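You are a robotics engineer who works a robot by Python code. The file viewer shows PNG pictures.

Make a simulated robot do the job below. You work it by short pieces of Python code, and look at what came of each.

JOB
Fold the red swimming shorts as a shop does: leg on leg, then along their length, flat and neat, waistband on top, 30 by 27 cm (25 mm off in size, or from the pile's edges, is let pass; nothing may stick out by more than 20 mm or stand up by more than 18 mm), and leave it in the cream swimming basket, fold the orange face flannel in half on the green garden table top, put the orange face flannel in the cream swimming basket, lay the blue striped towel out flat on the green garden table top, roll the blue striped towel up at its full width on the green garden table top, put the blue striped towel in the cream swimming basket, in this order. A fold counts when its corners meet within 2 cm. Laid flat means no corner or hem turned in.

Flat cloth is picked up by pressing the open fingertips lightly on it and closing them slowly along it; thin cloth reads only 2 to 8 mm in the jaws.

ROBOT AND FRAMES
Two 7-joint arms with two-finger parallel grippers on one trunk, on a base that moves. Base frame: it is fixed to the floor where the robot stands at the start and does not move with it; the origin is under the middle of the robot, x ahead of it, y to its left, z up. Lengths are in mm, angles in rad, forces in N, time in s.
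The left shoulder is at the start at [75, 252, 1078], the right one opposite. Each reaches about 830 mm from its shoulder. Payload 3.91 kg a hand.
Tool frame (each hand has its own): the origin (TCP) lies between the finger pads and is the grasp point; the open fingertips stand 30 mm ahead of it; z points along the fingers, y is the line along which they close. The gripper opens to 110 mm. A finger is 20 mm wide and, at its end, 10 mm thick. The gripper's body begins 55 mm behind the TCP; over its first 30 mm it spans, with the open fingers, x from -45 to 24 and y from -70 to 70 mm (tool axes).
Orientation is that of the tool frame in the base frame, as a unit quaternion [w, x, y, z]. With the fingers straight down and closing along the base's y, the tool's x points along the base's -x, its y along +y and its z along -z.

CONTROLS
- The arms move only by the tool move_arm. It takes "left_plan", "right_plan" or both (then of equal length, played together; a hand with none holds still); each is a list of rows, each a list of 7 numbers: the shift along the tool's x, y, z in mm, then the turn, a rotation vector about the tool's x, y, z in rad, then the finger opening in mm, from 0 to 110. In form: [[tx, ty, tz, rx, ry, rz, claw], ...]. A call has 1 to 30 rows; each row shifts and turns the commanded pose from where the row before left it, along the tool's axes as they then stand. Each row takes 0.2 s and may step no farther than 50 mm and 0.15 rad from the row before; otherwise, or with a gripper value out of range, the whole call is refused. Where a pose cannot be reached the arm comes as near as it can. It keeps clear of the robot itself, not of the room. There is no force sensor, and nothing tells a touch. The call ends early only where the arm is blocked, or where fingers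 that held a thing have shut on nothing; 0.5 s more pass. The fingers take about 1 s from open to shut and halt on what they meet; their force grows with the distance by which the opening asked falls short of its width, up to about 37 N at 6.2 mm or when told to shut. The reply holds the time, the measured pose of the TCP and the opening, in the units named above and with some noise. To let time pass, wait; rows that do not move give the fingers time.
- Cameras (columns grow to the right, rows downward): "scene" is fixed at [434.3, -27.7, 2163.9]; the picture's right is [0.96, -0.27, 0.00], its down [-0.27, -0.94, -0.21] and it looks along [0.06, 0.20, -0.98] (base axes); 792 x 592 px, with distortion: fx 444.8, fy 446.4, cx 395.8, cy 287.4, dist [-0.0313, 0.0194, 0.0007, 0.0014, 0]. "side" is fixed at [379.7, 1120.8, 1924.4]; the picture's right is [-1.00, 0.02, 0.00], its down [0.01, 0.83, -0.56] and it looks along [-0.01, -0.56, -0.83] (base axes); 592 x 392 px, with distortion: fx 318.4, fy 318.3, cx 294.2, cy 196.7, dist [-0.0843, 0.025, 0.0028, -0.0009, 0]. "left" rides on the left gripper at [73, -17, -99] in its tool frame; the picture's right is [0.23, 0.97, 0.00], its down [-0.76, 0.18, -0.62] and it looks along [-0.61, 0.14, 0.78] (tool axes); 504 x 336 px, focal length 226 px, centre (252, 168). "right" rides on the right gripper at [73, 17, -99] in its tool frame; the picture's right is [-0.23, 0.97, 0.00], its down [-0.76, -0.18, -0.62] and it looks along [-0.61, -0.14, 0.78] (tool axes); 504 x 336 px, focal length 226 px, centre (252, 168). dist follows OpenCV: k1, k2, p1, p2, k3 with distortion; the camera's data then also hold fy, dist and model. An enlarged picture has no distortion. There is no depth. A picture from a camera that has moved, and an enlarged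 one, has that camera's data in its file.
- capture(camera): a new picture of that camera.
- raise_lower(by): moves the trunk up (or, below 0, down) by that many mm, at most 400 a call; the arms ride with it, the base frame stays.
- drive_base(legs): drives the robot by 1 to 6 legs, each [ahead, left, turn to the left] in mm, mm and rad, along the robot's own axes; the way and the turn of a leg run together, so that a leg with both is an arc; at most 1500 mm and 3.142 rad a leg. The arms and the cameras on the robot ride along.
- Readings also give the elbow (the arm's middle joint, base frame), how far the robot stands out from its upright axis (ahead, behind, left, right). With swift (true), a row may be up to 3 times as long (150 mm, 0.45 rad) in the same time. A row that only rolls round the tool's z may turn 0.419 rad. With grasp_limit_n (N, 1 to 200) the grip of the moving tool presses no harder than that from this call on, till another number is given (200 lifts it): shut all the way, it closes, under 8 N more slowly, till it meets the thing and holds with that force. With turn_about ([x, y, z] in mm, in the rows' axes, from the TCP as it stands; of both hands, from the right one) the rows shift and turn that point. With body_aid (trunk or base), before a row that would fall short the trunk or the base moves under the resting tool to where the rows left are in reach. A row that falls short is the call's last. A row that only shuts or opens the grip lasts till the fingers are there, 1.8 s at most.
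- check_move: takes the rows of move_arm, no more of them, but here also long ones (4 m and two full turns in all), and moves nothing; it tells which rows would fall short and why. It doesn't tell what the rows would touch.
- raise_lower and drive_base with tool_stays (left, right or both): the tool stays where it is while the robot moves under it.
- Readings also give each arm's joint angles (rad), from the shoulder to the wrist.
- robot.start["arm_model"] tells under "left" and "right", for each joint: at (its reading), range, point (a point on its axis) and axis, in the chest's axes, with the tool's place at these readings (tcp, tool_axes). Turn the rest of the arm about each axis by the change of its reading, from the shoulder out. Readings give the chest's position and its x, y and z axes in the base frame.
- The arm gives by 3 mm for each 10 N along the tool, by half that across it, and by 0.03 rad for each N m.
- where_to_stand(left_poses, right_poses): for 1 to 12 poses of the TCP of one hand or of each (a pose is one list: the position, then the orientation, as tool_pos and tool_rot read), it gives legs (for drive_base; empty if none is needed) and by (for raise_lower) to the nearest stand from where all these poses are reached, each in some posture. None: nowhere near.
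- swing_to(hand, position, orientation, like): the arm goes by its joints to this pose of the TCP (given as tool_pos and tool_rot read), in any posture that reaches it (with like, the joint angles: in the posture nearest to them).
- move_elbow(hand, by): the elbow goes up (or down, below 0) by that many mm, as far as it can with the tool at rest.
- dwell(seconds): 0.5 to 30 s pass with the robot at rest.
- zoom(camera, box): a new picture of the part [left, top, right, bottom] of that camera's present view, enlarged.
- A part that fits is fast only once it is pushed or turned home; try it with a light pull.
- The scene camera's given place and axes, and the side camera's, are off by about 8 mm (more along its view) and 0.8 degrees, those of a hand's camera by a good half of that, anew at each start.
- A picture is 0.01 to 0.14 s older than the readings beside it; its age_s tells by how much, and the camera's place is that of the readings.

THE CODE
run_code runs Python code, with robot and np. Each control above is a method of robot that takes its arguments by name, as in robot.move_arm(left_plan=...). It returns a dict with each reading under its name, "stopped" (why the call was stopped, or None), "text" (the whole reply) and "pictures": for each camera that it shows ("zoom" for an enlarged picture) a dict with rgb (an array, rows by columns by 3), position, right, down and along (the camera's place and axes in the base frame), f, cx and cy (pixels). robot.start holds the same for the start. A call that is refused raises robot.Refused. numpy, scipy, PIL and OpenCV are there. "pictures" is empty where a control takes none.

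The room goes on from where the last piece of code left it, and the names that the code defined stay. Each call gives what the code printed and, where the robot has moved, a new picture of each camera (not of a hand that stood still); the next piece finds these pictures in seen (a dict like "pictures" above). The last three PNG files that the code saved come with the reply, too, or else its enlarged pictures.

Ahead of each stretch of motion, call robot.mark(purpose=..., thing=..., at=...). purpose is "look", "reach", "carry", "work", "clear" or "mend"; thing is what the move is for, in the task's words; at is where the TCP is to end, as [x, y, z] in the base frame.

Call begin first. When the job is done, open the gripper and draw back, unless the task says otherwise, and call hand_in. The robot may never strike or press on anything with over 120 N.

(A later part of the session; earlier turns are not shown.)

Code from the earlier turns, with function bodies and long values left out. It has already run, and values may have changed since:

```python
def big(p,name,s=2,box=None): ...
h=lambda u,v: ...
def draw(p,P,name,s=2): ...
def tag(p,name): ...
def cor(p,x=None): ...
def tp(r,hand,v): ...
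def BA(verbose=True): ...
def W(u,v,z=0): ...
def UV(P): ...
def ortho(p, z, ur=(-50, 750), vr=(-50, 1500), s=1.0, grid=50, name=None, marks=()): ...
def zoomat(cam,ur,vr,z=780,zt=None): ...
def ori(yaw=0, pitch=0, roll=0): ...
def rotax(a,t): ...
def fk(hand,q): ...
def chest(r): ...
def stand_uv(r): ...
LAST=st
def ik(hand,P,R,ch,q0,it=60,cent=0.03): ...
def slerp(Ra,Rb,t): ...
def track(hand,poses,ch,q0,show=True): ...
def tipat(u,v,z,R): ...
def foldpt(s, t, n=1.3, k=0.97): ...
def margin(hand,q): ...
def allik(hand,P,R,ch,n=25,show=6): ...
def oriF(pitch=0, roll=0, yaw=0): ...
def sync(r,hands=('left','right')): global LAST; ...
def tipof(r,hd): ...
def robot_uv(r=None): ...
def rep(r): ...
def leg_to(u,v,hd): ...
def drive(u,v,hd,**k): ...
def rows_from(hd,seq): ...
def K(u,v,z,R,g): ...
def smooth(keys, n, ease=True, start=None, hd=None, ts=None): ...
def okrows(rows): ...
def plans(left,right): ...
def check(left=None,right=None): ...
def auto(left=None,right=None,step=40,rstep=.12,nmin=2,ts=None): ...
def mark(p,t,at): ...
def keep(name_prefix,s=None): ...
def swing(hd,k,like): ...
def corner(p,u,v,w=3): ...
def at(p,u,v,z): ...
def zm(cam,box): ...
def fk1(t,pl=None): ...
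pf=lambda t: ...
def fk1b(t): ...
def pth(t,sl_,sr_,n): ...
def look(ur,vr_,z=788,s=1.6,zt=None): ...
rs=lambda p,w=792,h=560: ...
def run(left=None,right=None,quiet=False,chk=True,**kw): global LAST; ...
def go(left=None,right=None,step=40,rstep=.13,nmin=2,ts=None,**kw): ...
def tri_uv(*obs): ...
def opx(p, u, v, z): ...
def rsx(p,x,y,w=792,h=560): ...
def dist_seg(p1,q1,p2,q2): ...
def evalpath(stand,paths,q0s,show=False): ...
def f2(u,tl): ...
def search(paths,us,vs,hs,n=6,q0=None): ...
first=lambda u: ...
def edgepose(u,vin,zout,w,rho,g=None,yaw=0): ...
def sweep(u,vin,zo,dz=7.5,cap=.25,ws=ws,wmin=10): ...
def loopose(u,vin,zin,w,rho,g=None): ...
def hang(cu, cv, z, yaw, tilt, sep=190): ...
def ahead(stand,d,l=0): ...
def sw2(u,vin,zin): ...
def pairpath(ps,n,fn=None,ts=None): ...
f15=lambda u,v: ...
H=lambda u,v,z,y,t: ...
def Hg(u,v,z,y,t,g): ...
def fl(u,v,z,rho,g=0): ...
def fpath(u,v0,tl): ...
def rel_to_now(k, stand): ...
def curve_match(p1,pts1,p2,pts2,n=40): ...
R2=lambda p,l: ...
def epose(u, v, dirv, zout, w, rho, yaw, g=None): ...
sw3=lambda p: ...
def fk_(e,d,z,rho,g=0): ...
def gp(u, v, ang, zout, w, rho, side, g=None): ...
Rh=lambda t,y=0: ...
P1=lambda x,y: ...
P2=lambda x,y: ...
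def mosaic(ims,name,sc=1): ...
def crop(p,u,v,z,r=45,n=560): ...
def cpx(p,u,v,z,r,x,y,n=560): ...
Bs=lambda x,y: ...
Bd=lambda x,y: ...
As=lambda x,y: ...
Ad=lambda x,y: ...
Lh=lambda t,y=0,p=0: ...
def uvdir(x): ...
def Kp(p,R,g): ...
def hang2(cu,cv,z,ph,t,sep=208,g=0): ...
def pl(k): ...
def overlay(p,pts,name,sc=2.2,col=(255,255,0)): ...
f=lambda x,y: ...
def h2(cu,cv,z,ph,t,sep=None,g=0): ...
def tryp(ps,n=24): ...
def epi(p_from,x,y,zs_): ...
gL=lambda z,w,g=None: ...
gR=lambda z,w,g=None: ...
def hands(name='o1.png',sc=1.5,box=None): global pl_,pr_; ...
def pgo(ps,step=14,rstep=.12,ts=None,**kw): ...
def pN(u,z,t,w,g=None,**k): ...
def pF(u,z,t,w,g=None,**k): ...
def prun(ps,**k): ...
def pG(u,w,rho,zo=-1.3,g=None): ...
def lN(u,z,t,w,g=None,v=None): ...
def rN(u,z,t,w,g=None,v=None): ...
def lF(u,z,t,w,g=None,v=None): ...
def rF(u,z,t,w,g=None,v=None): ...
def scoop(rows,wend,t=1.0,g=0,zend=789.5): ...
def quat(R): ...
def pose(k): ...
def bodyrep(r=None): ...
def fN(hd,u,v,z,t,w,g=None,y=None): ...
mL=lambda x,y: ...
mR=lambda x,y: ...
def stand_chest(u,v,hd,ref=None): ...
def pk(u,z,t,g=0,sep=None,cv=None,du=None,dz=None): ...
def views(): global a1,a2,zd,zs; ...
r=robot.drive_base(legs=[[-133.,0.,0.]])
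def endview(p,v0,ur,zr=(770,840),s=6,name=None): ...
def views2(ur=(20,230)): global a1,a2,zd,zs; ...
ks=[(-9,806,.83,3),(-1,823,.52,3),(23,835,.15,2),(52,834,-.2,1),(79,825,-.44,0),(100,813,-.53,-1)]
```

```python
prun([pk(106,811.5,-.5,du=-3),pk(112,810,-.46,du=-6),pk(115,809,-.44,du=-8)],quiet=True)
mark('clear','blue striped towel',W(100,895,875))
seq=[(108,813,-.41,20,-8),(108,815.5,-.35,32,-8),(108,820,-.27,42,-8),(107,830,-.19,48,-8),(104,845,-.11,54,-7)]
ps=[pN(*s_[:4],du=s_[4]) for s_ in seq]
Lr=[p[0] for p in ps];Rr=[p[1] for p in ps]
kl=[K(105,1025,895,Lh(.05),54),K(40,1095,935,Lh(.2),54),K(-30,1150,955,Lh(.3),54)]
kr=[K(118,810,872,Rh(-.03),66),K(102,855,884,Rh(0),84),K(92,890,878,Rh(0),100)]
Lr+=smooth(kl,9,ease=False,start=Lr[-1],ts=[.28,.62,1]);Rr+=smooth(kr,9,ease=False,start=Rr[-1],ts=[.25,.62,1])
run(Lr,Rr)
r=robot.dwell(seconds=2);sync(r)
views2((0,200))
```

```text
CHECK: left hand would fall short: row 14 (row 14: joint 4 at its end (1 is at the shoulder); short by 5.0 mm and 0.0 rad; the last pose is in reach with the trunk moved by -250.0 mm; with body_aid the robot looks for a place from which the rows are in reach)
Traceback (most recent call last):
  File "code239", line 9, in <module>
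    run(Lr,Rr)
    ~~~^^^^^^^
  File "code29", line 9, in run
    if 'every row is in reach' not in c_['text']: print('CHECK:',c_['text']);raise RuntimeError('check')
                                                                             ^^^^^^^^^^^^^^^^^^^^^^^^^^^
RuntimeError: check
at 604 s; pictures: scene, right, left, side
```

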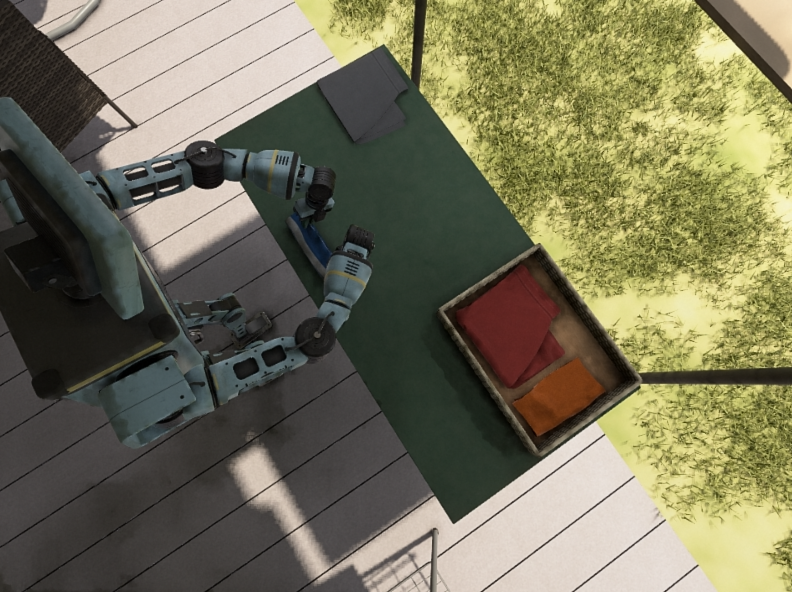

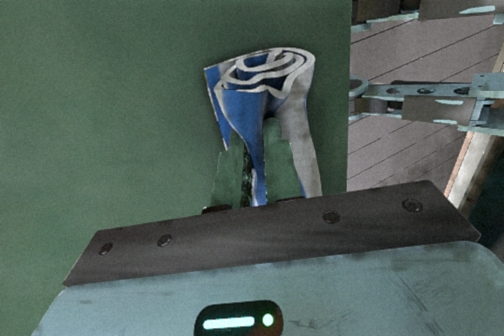

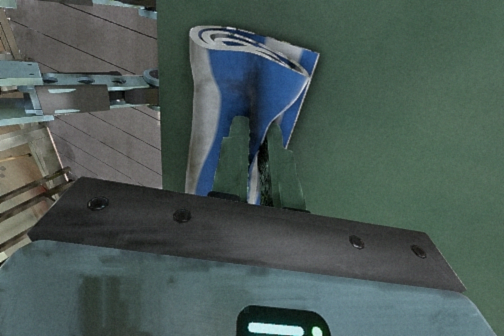

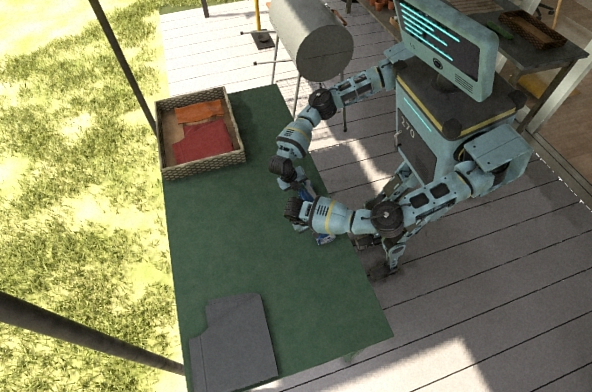

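```python
mark('clear','blue striped towel',W(92,890,878))
Lr=[p[0] for p in ps];Rr=[p[1] for p in ps]
kl=[K(118,1020,885,Lh(0),54),K(85,1075,915,Lh(.08),54),K(50,1125,925,Lh(.12),54)]
Lr+=smooth(kl,9,ease=False,start=Lr[-1],ts=[.28,.62,1]);Rr+=smooth(kr,9,ease=False,start=Rr[-1],ts=[.25,.62,1])
run(Lr,Rr)
r=robot.dwell(seconds=2)
views2((0,200))
```

```text
t 606.7 stopped None stand [-373.0, 903.0, 0.005] chestz 1227
 left tip [  49.  1125.1  924. ] meas-cmd [-1.1  0.2 -1. ] rot 0.005 w 53.5 q [ 1.57  0.9  -1.49  2.1   1.24 -1.49 -0.38] elbow [-121. 1399. 1159.]
 right tip [ 92.6 890.5 877.5] meas-cmd [ 0.7  0.6 -0.5] rot 0.005 w 100.4 q [ 1.58  0.23 -1.57  1.5   1.31 -1.49 -0.28] elbow [ -20.  605. 1130.]
at 609 s; pictures: scene, right, left, side, o1.png, o3.png, o2.png
```

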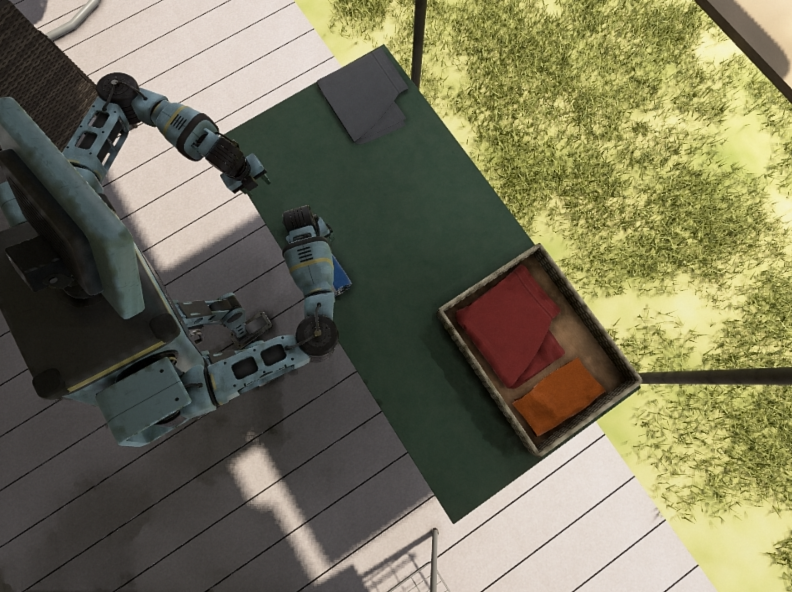

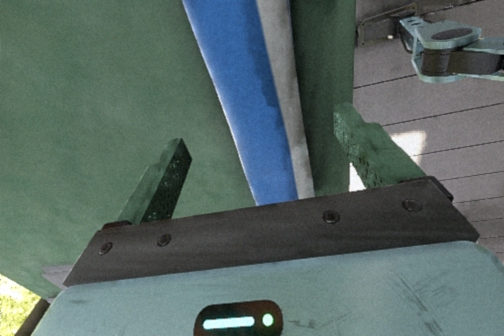

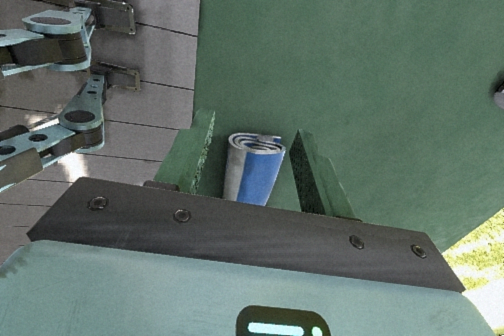

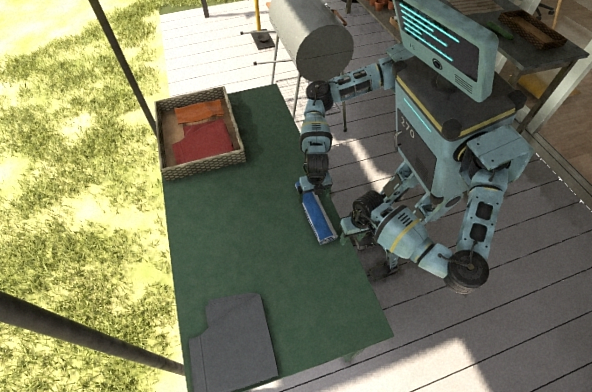

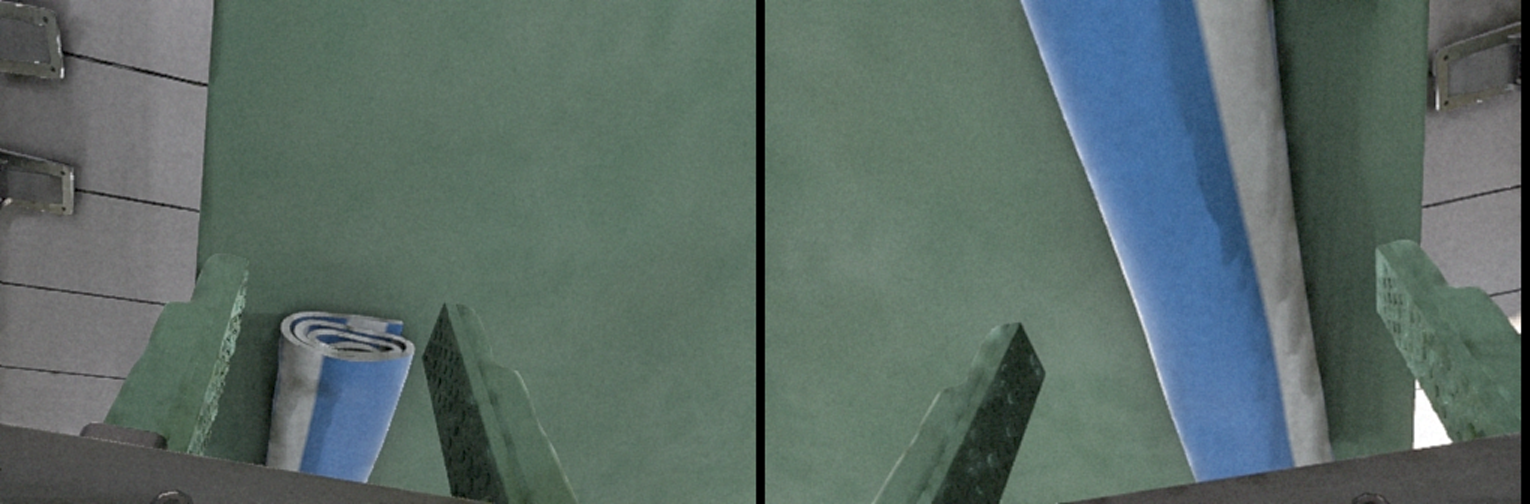

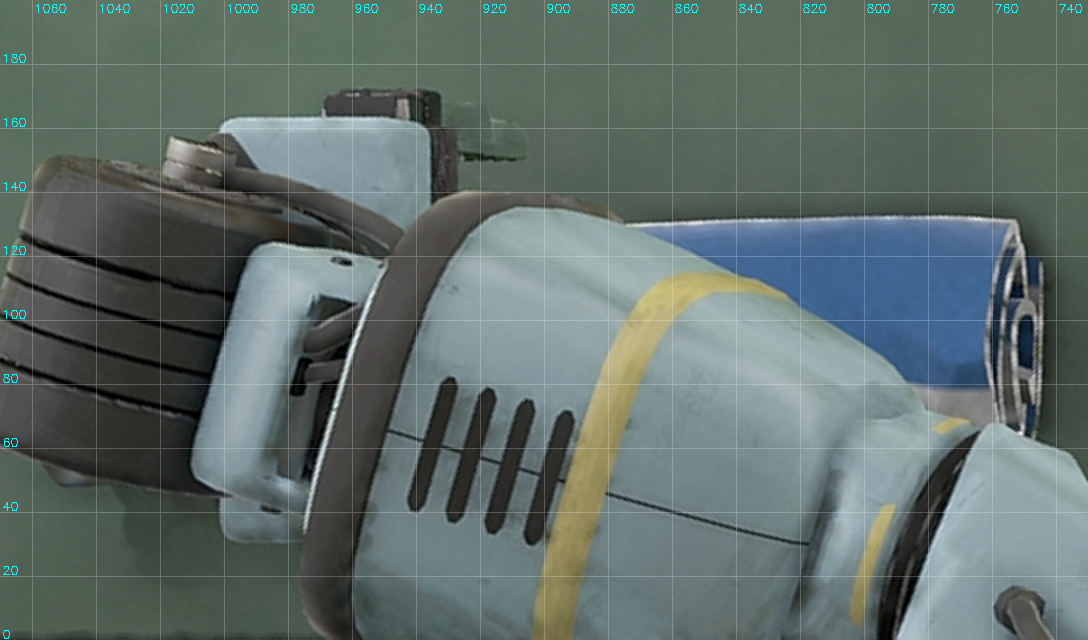

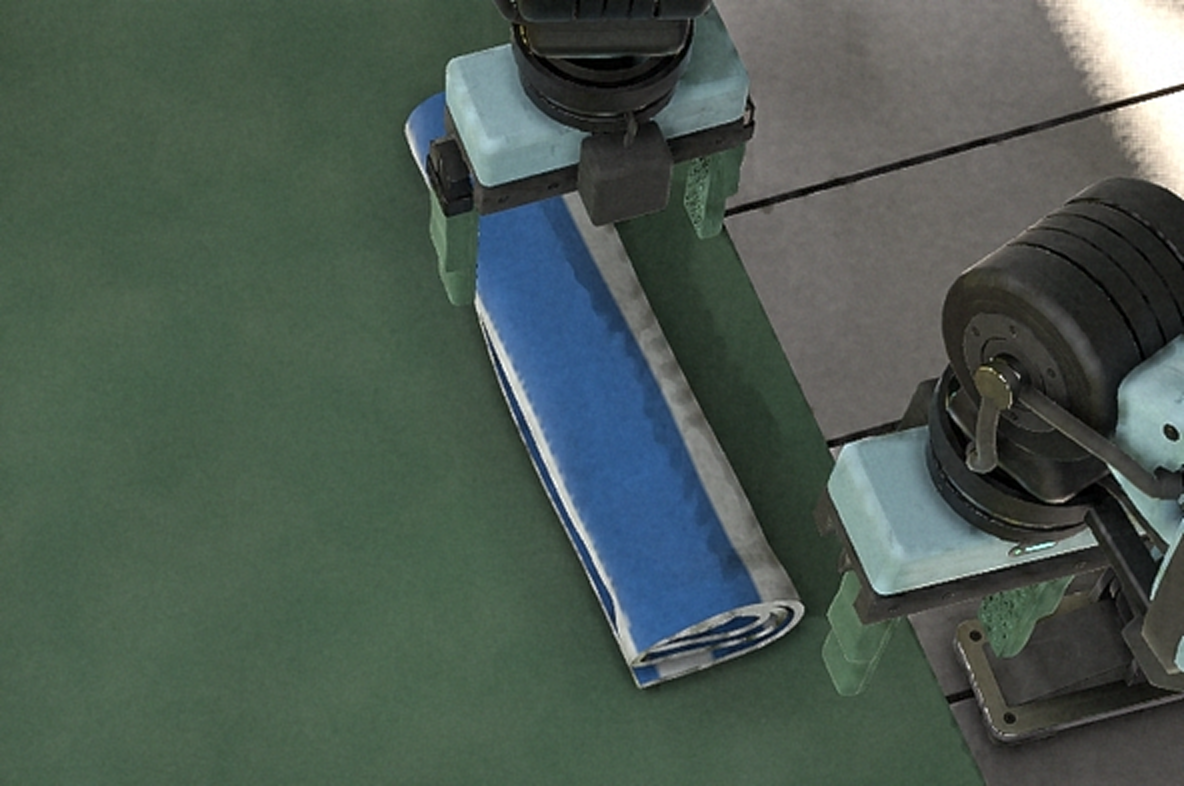

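```python
z3=zoomat('side',(40,150),(1025,1065),775,830)
z5=zoomat('scene',(40,150),(730,770),775,830)
zl=tag(robot.zoom(camera='left',box=[215,115,299,171])['pictures']['zoom'],'left')
mosaic([endview(z3,1045,(40,150)),endview(z5,747,(40,150))],'o1.png',1)
big(zl,'o2.png',2)
zd=zoomat('side',(20,170),(730,1060),770,830);ortho(zd,805,(20,170),(730,1070),3.2,name='o3.png',grid=20)
```

```text
at 609 s; pictures: o1.png, o2.png, o3.png
```

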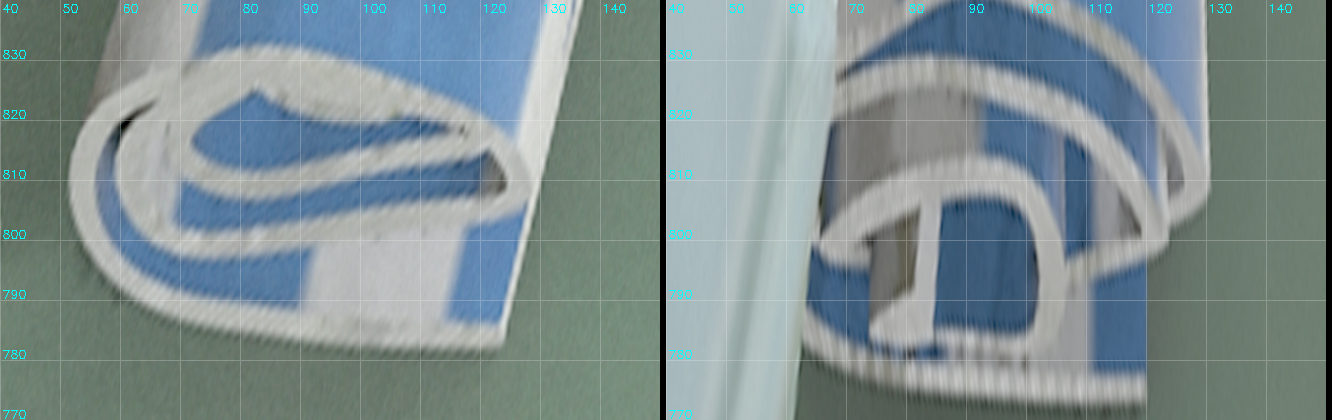

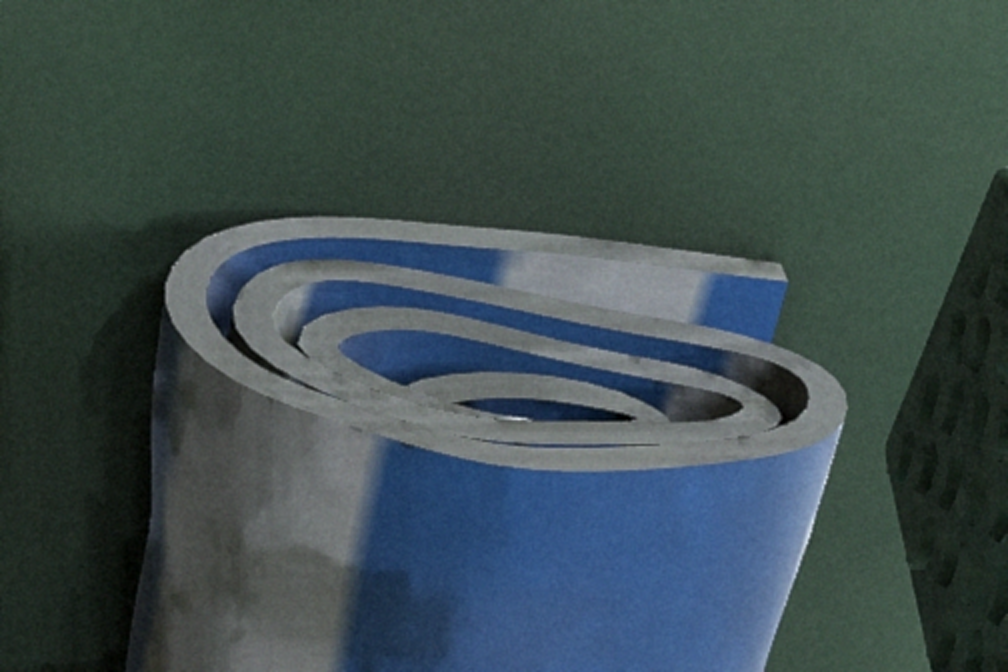

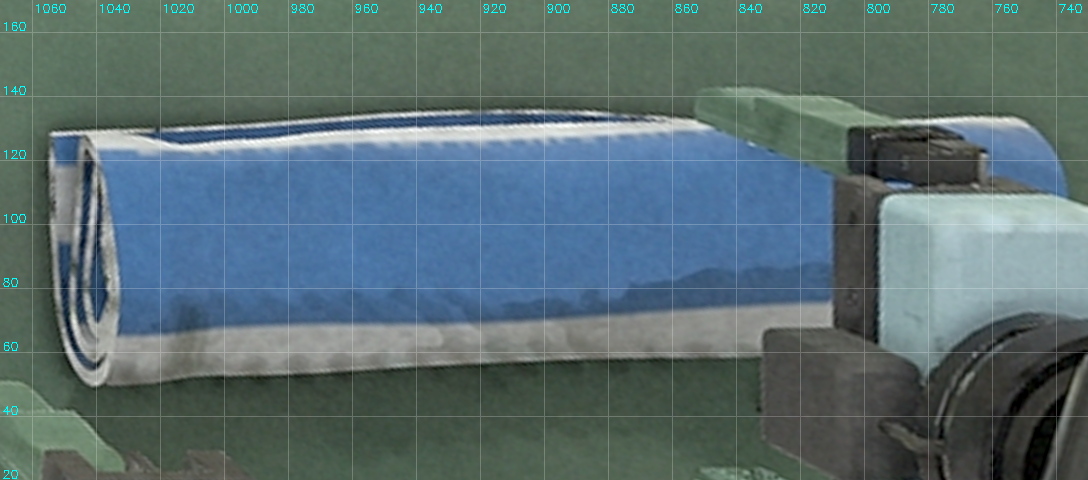

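```python
zb=zoomat('scene',(280,710),(10,560),780,870);ortho(zb,792,(280,710),(10,560),1.8,name='o1.png',grid=50)
zb2=zoomat('side',(280,710),(10,560),780,870);big(zb2,'o2.png',2)
print(r['text'][:1500])
```

```text
t: 608.7
left_tool_pos: [189.8, 630.4, 953.5]
left_tool_rot: [0.037, 0.589, 0.806, 0.049]
left_gripper_width: 53.5
left_joint angles: [1.573, 0.901, -1.491, 2.093, 1.237, -1.489, -0.379]
left_elbow: [-51.0, 840.9, 1159.0]
right_tool_pos: [305.8, 420.8, 907.3]
right_tool_rot: [0.002, 0.806, -0.592, 0.0]
right_gripper_width: 100.4
right_joint angles: [1.576, 0.232, -1.573, 1.503, 1.309, -1.491, -0.281]
right_elbow: [284.0, 115.0, 1130.0]
trunk travel left (down, up): [-476.0, 39.0]
robot x, y, heading: [-142.0, 292.7, 0.312]
stands out: [530.0, 280.0, 560.0, 360.0]
chest position: [-128.5, 296.4, 1226.6]
chest axes: [[0.9139, 0.2951, -0.2788], [-0.3073, 0.9516, 0.0], [0.2653, 0.0857, 0.9603]]
at 609 s; pictures: o1.png, o2.png
```

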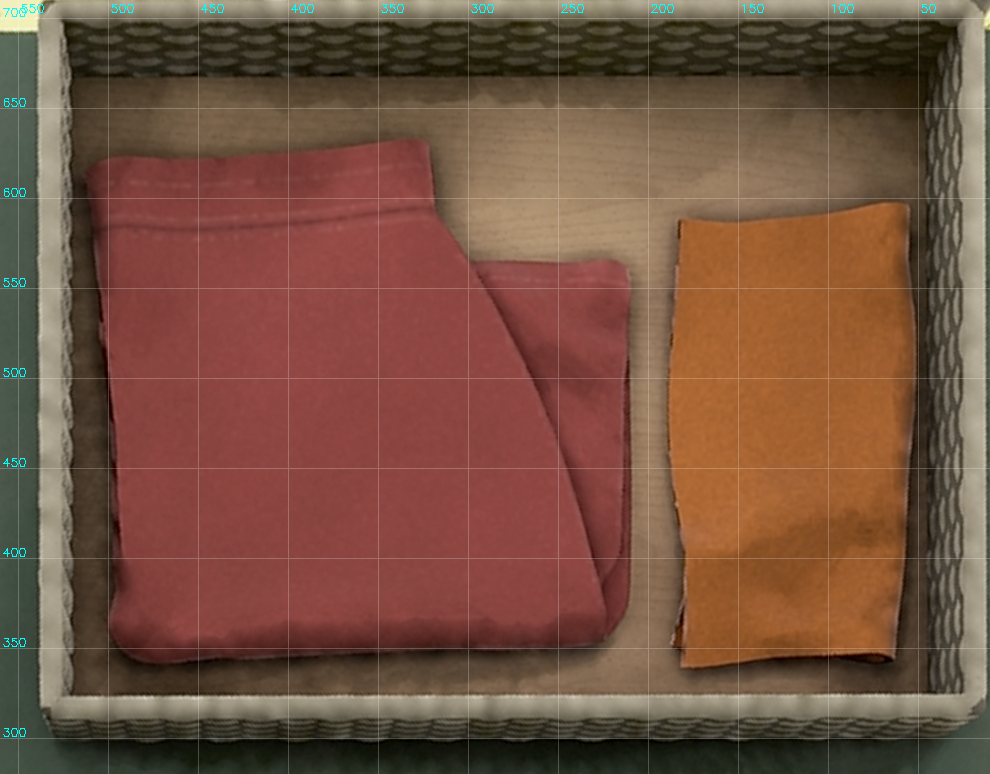

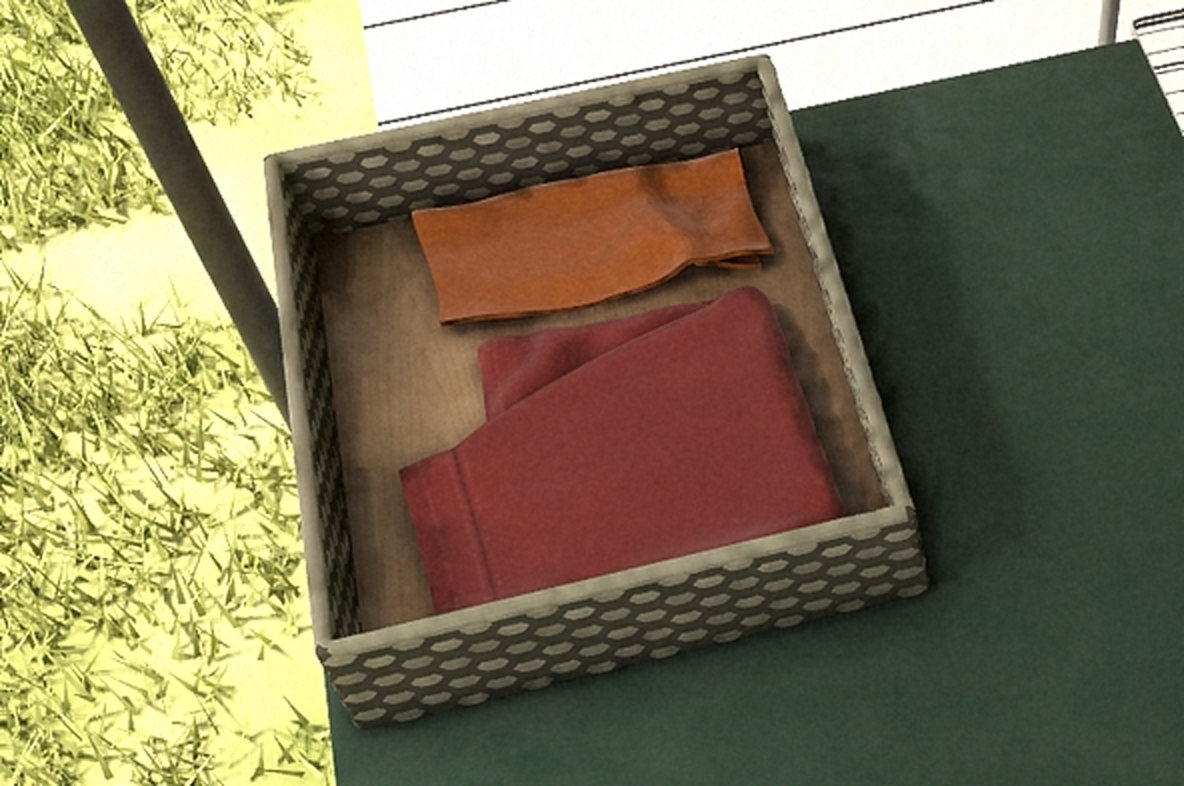

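```python
pr_=tag(robot.capture(camera='right')['pictures']['right'],'right')
ortho(pr_,812,(30,160),(780,1000),4,name='o1.png',grid=20)
qR=np.array(LAST['right_joint angles'])
p1=[K(93.5,896,z_,Rh(0),20) for z_ in (850,793,880)]+[K(u_,v_,z_,ori(y_,0,0),20) for u_,v_,z_,y_ in [(110,860,930,1.3),(140,790,965,.9),(170,720,980,.45),(200,650,985,0)]]
print(evalpath((-373,903,0.005),{'right':p1},{'right':qR},show=True))
ch=stand_chest(-373,903,0.005);q=qR
for k in p1: q,ep,er,ps_=ik('right',k[0],k[1],ch,q,it=40,cent=.12)
for st in [(-140,420,0),(-140,380,0),(-150,440,.1),(-130,400,0)]:
    print(st)
    p2=[K(u_,v_,z_,ori(0,0,0),20) for u_,v_,z_ in [(433,140,985),(480,100,960),(490,95,880),(490,132,806)]]
    print(evalpath(st,{'right':p2},{'right':q},show=True))
```

```text
right [ 94. 896. 880.] [ 1.56  0.21 -1.6   1.47  1.28 -1.45 -0.29] err 0 m 0.56 elb [ 352. -292.   -5.] wr [475.  -9. -15.]
right [ 94. 896. 823.] [ 1.47  0.18 -1.64  1.36  1.22 -1.36 -0.33] err 0 m 0.58 elb [ 351. -282.  -34.] wr [492.  -9. -69.]
right [ 94. 896. 910.] [ 1.6   0.22 -1.58  1.51  1.32 -1.49 -0.27] err 0 m 0.51 elb [ 351. -296.   11.] wr [466.  -9.  14.]
right [110. 860. 960.] [ 1.68  0.32 -1.52  1.56  1.4  -1.56 -0.05] err 0 m 0.45 elb [ 344. -327.   37.] wr [467. -45.  66.]
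right [140. 790. 995.] [ 1.74  0.46 -1.49  1.56  1.46 -1.59  0.2 ] err 0 m 0.41 elb [ 326. -374.   56.] wr [ 486. -116.  108.]
right [ 170.  720. 1010.] [ 1.78  0.58 -1.49  1.49  1.5  -1.6   0.46] err 0 m 0.41 elb [ 308. -409.   64.] wr [ 510. -186.  131.]
right [ 200.  650. 1015.] [ 1.8   0.65 -1.49  1.35  1.51 -1.59  0.7 ] err 0 m 0.41 elb [ 295. -430.   66.] wr [ 537. -256.  145.]
(np.float64(0.41), np.float64(0.0), 999, 262)
(-140, 420, 0)
right [ 433.  140. 1015.] [ 1.81  0.69 -1.51  1.34  1.52 -1.59  0.65] err 0 m 0.42 elb [ 287. -441.   66.] wr [ 538. -280.  145.]
right [480. 100. 990.] [ 1.78  0.6  -1.52  1.    1.51 -1.53  0.41] err 0 m 0.47 elb [ 306. -414.   62.] wr [ 590. -320.  135.]
right [490.  95. 910.] [ 1.66  0.51 -1.53  0.82  1.48 -1.4   0.31] err 0 m 0.57 elb [ 323. -389.   27.] wr [ 623. -325.   61.]
right [490. 132. 836.] [ 1.54  0.37 -1.53  0.65  1.45 -1.29  0.29] err 0 m 0.40 elb [ 341. -344.   -8.] wr [ 645. -288.   -9.]
(np.float64(0.4), np.float64(0.0), 999, 283)
(-140, 380, 0)
right [ 433.  140. 1015.] [ 1.81  0.62 -1.51  1.35  1.52 -1.59  0.72] err 0 m 0.42 elb [ 300. -421.   69.] wr [ 538. -240.  145.]
right [480. 100. 990.] [ 1.78  0.54 -1.52  1.03  1.51 -1.54  0.49] err 0 m 0.47 elb [ 314. -397.   64.] wr [ 590. -280.  135.]
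right [490.  95. 910.] [ 1.66  0.46 -1.54  0.86  1.47 -1.4   0.4 ] err 0 m 0.60 elb [ 330. -374.   28.] wr [ 623. -285.   61.]
right [490. 132. 836.] [ 1.55  0.31 -1.54  0.66  1.43 -1.29  0.36] err 0 m 0.41 elb [ 346. -325.   -7.] wr [ 645. -248.   -9.]
(np.float64(0.41), np.float64(0.0), 999, 277)
(-150, 440, 0.1)
right [ 433.  140. 1015.] [ 1.8   0.87 -1.5   1.41  1.52 -1.58  0.64] err 0 m 0.42 elb [ 250. -488.   55.] wr [ 516. -357.  139.]
right [480. 100. 990.] [ 1.77  0.78 -1.51  1.09  1.51 -1.53  0.4 ] err 0 m 0.47 elb [ 272. -465.   52.] wr [ 565. -401.  127.]
right [490.  95. 910.] [ 1.64  0.7  -1.52  0.92  1.49 -1.39  0.32] err 0 m 0.62 elb [ 292. -445.   21.] wr [ 597. -407.   53.]
right [490. 132. 836.] [ 1.53  0.57 -1.52  0.79  1.46 -1.27  0.33] err 0 m 0.54 elb [ 316. -407.  -12.] wr [ 622. -370.  -16.]
(np.float64(0.42), np.float64(0.0), 999, 307)
(-130, 400, 0)
right [ 433.  140. 1015.] [ 1.8   0.68 -1.51  1.4   1.52 -1.59  0.71] err 0 m 0.42 elb [ 289. -439.   66.] wr [ 528. -260.  142.]
right [480. 100. 990.] [ 1.78  0.61 -1.52  1.09  1.51 -1.54  0.49] err 0 m 0.47 elb [ 304. -417.   61.] wr [ 581. -300.  132.]
right [490.  95. 910.] [ 1.66  0.53 -1.54  0.93  1.47 -1.4   0.4 ] err 0 m 0.61 elb [ 320. -396.   26.] wr [ 614. -305.   59.]
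right [490. 132. 836.] [ 1.54  0.4  -1.55  0.77  1.43 -1.29  0.39] err 0 m 0.52 elb [ 338. -353.   -9.] wr [ 635. -268.  -12.]
(np.float64(0.42), np.float64(0.0), 999, 286)
at 609 s; pictures: o1.png
```

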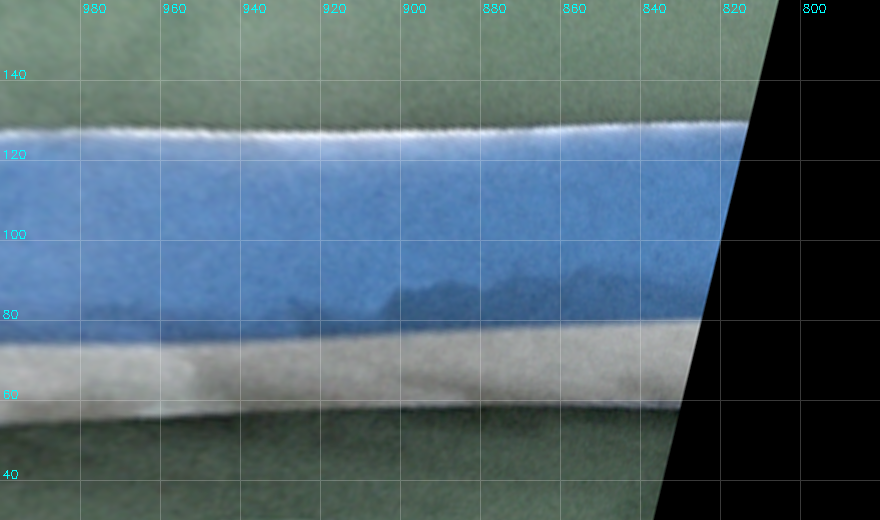

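```python
mark('reach','blue striped towel',W(93,896,793))
run(None,[K(93,v_,z_,Rh(0),w_) for v_,z_,w_ in [(893,866,100),(895.5,846,98),(896,824,95),(896,805,91),(896,794,84)]],quiet=True)
run(None,[K(93,896,793.5,Rh(0),0)],grasp_limit_n=5)
views2((0,200))
```

```text
t 614.1 stopped None stand [-373.0, 903.0, 0.005] chestz 1227
 left tip [  48.8 1124.7  923.8] meas-cmd [-1.2 -0.2 -1.2] rot 0.005 w 53.5 q [ 1.57  0.9  -1.49  2.09  1.24 -1.49 -0.38] elbow [-120. 1398. 1159.]
 right tip [ 93.6 896.  792.9] meas-cmd [ 0.6  0.1 -0.6] rot 0.005 w 31.1 q [ 1.44  0.17 -1.63  1.34  1.2  -1.36 -0.34] elbow [ -33.  625. 1087.]
at 614 s; pictures: scene, right, side, o1.png, o3.png, o2.png
```

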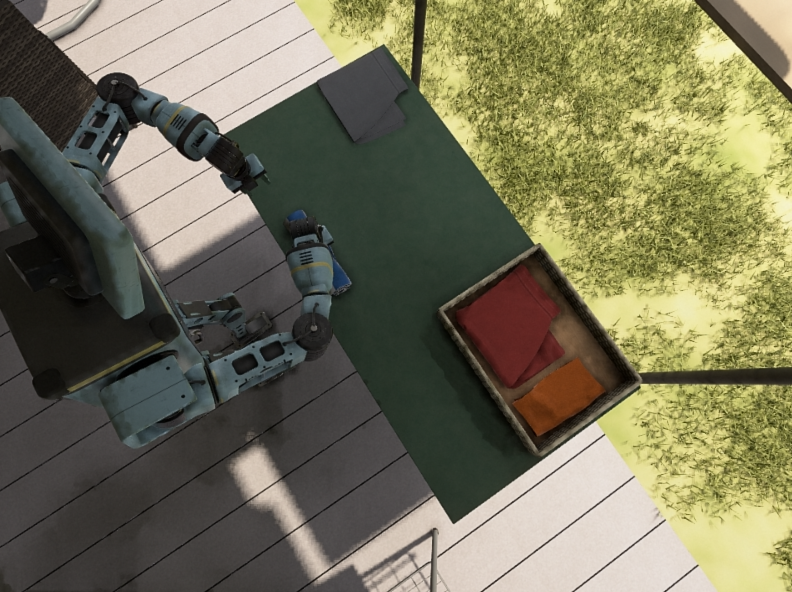

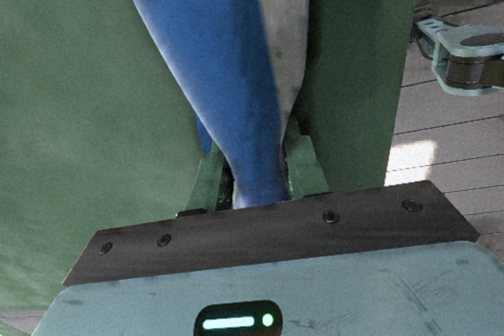

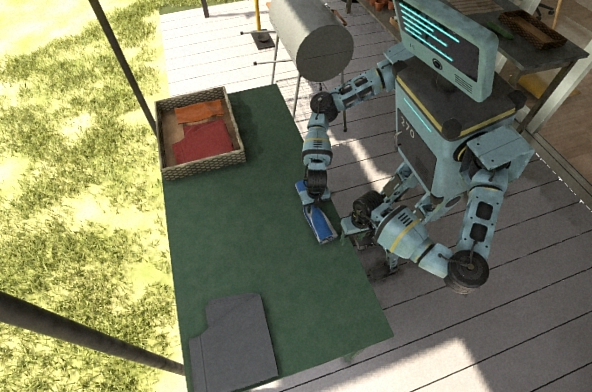

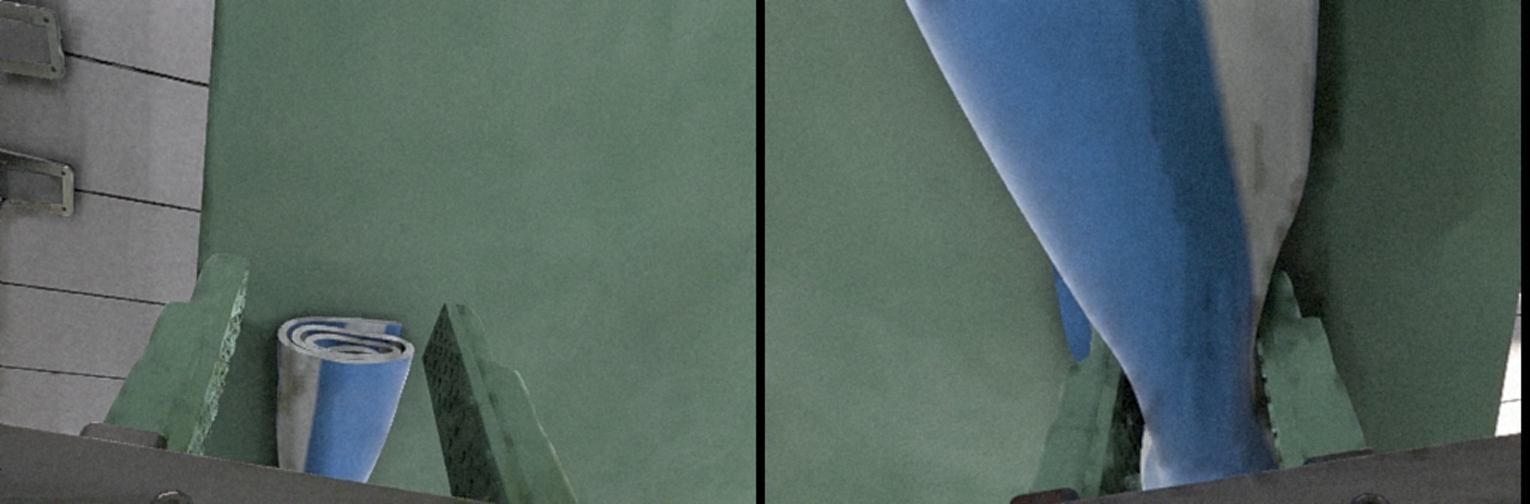

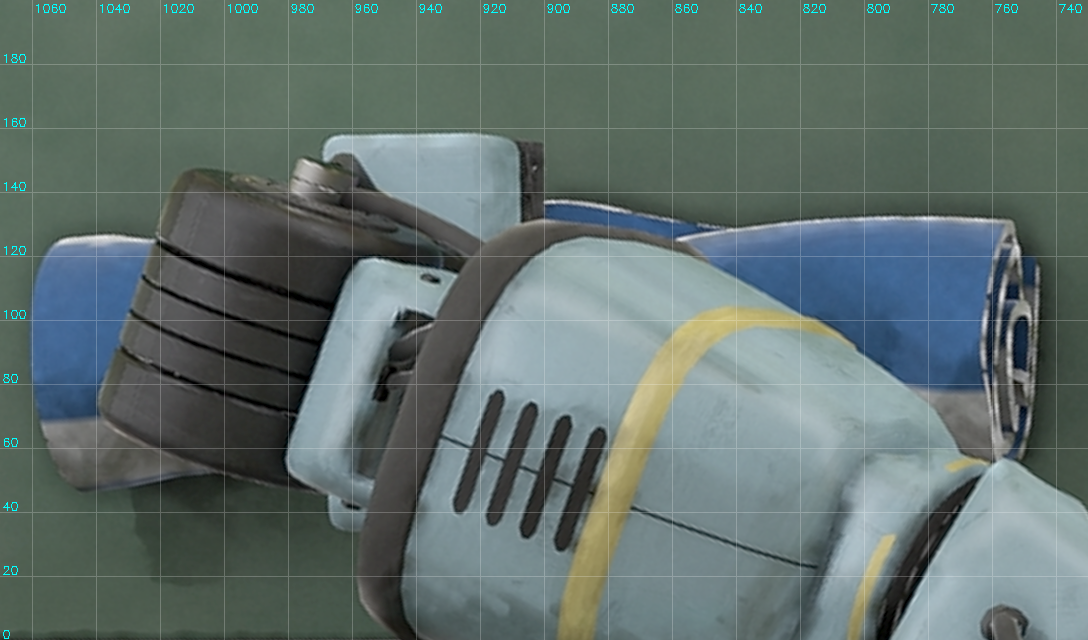

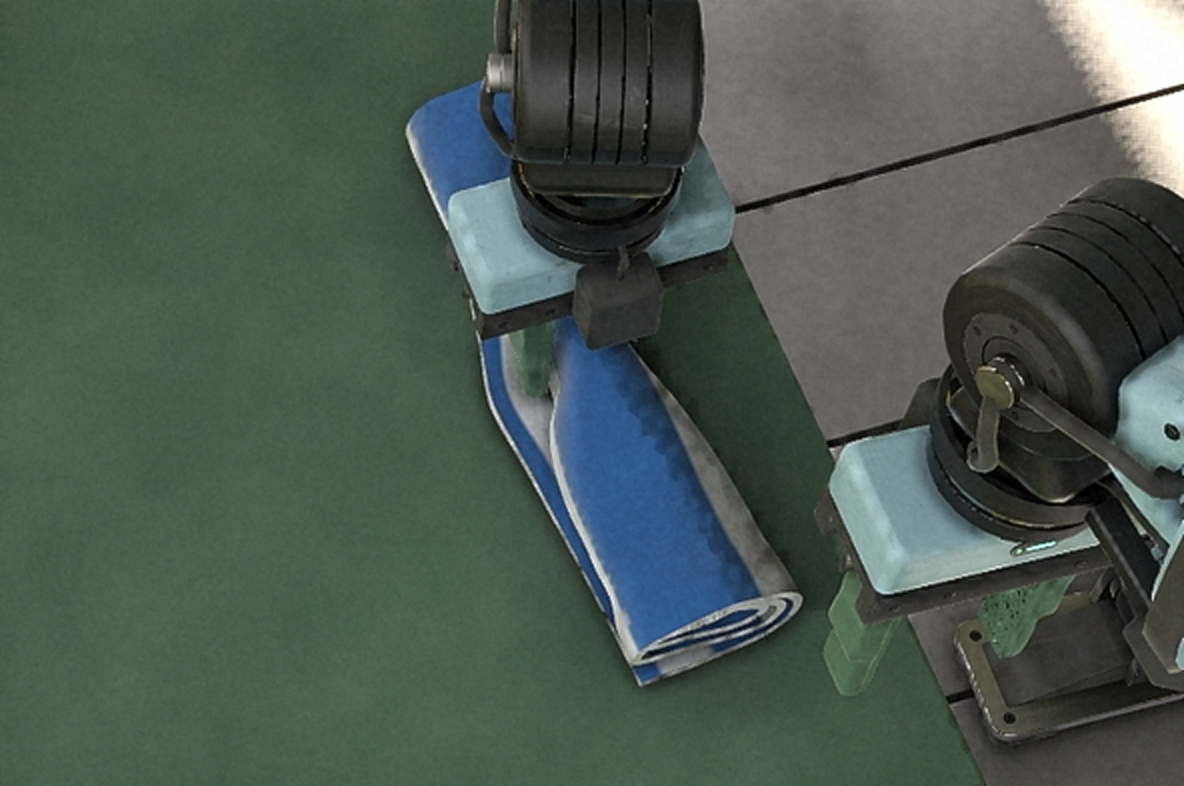

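```python
mark('carry','blue striped towel',W(200,660,985))
run(None,[K(u_,896,z_,Rh(0),0) for u_,z_ in [(94,799),(96,810),(99,825),(102,843),(104,860),(105,872)]])
zd=zoomat('side',(0,200),(730,1080),770,900);big(zd,'o2.png',2)
zl=tag(robot.zoom(camera='left',box=[170,90,350,210])['pictures']['zoom'],'left');big(zl,'o1.png',2)
zs=zoomat('scene',(0,200),(730,1080),770,900);big(zs,'o3.png',1.4)
```

```text
t 615.8 stopped None stand [-373.0, 903.0, 0.005] chestz 1227
 left tip [  48.9 1124.8  923.7] meas-cmd [-1.2 -0.1 -1.3] rot 0.005 w 53.5 q [ 1.57  0.9  -1.49  2.09  1.24 -1.49 -0.38] elbow [-120. 1398. 1160.]
 right tip [105.7 895.8 871.3] meas-cmd [ 0.8 -0.1 -0.7] rot 0.006 w 28.3 q [ 1.57  0.2  -1.56  1.42  1.3  -1.48 -0.34] elbow [ -20.  617. 1127.]
at 617 s; pictures: scene, right, side, o2.png, o1.png, o3.png
```

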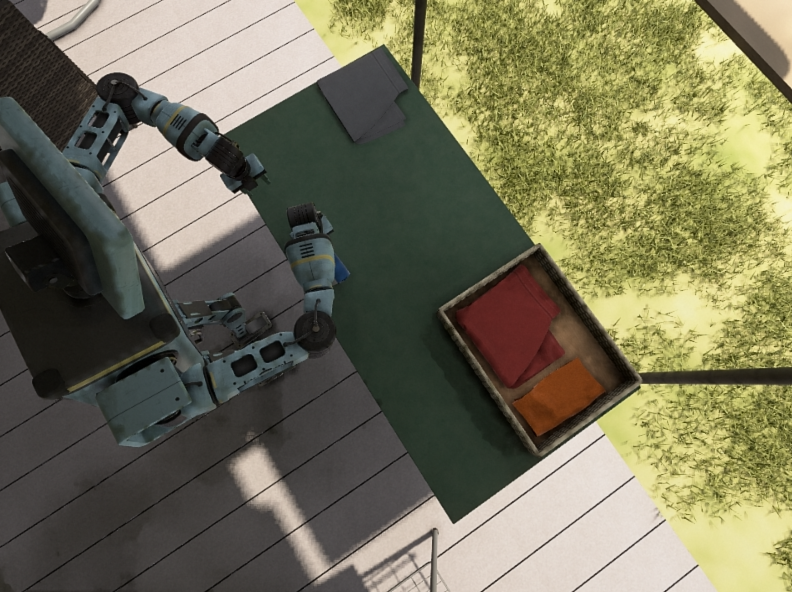

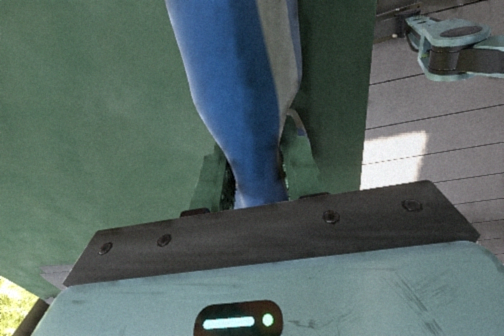

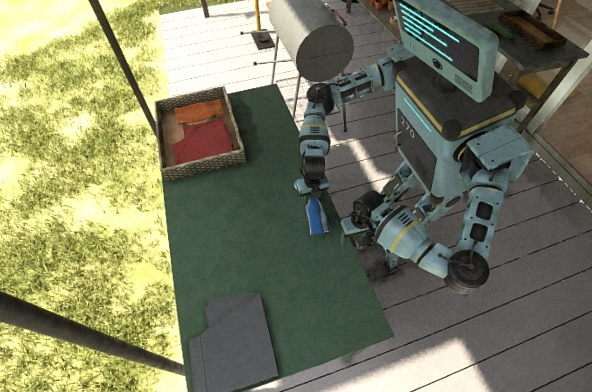

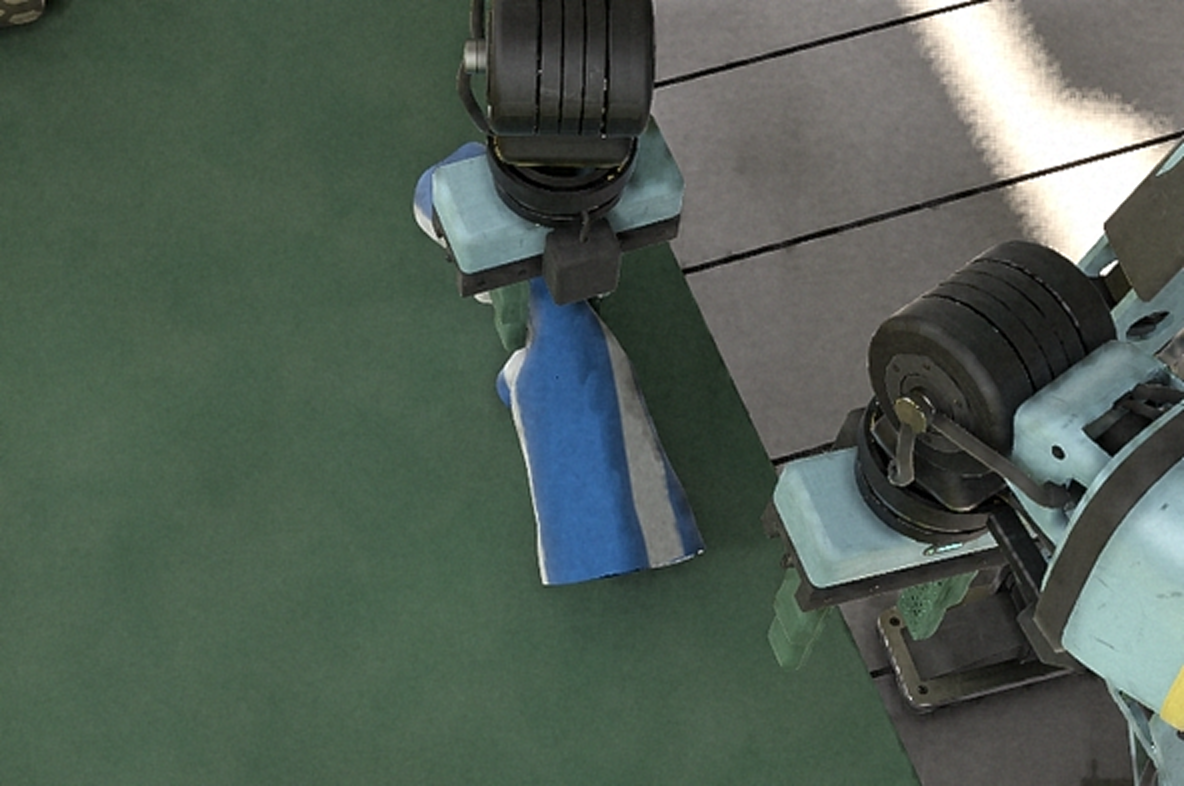

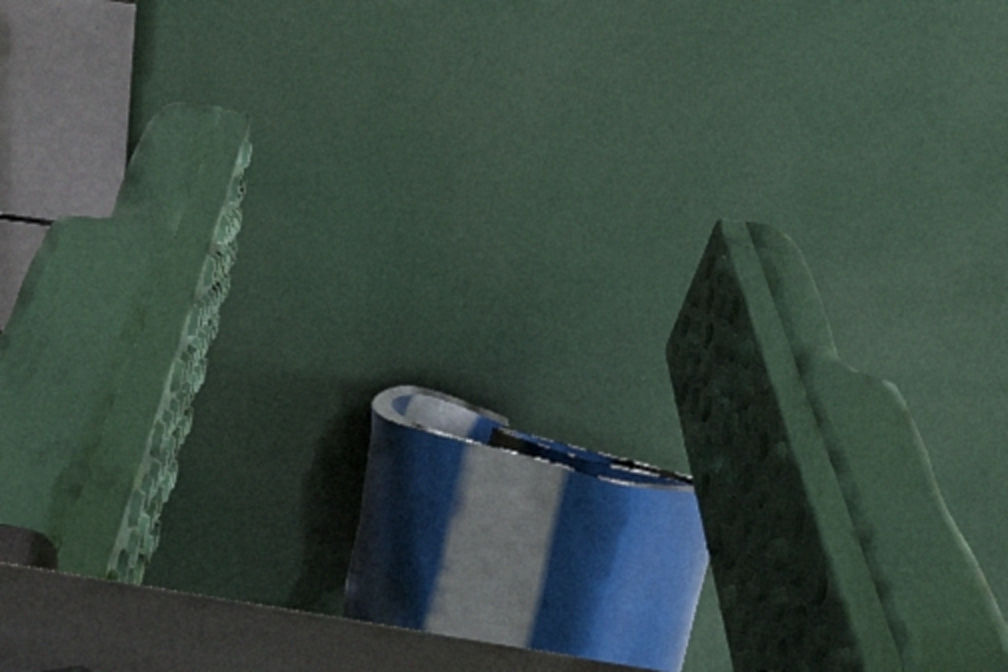

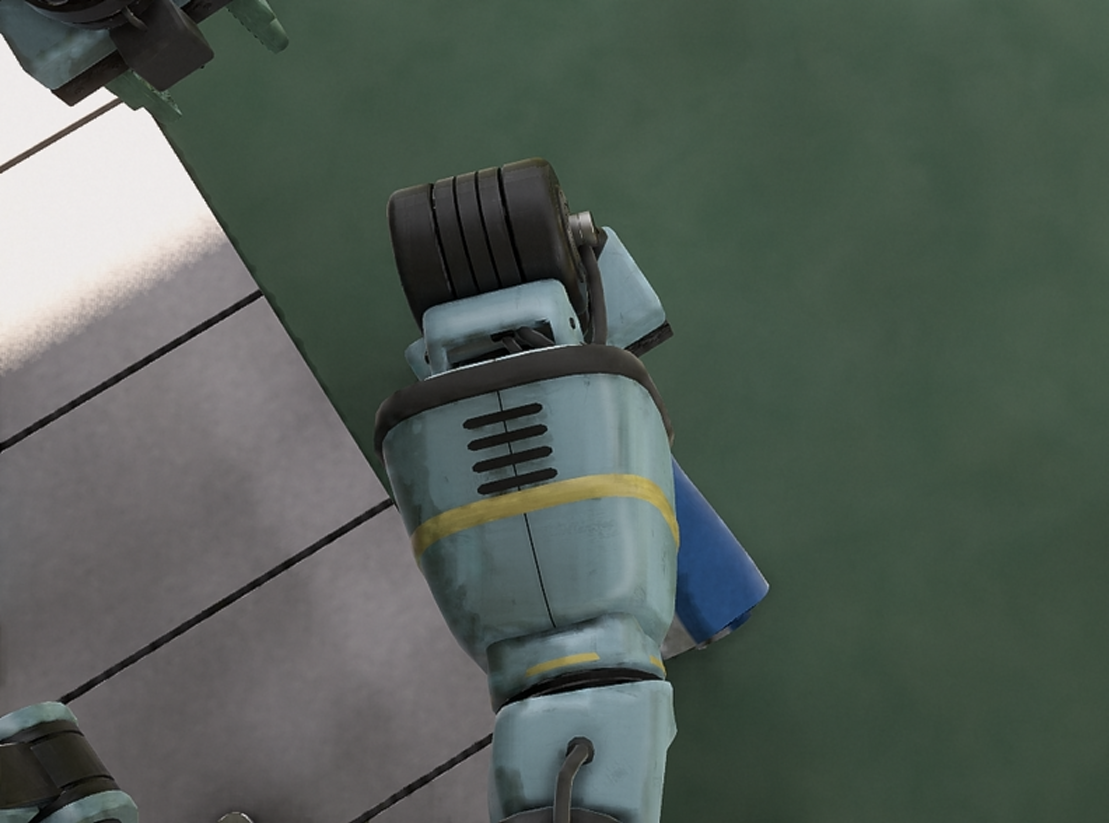

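```python
print(tri_uv((zd,648/2,570/2),(zl,565/2,468/2)))
print(tri_uv((zd,686/2,560/2),(zl,470/2,445/2)))
for z_ in (800,820,840,860): print(z_,at(zs,768/1.4,588/1.4,z_),at(zs,700/1.4,645/1.4,z_),at(zd,414/2,205/2,z_),at(zd,545/2,585/2,z_))
z6=zoomat('side',(40,160),(880,1040),780,900);big(z6,'o2.png',2)
pl_=robot.capture(camera='left')['pictures']['left'];big(pl_,'o1.png',2.4)
pr_=robot.capture(camera='right')['pictures']['right'];big(pr_,'o3.png',2.4)
```

```text
(array([ 103.7, 1028.6,  844.5]), [0.1, 0.1])
(array([  82.6, 1027.1,  838.7]), [0.4, 0.4])
800 [142.2 779.8 800. ] [ 96.3 773.1 800. ] [136.  750.2 800. ] [145.7 999.7 800. ]
820 [141.3 774.6 820. ] [ 96.1 768.  820. ] [140.2 764.1 820. ] [ 149.7 1009.1  820. ]
840 [140.3 769.3 840. ] [ 95.8 762.8 840. ] [144.5 777.9 840. ] [ 153.8 1018.6  840. ]
860 [139.4 764.  860. ] [ 95.5 757.6 860. ] [148.7 791.8 860. ] [ 157.8 1028.   860. ]
at 617 s; pictures: o2.png, o1.png, o3.png
```

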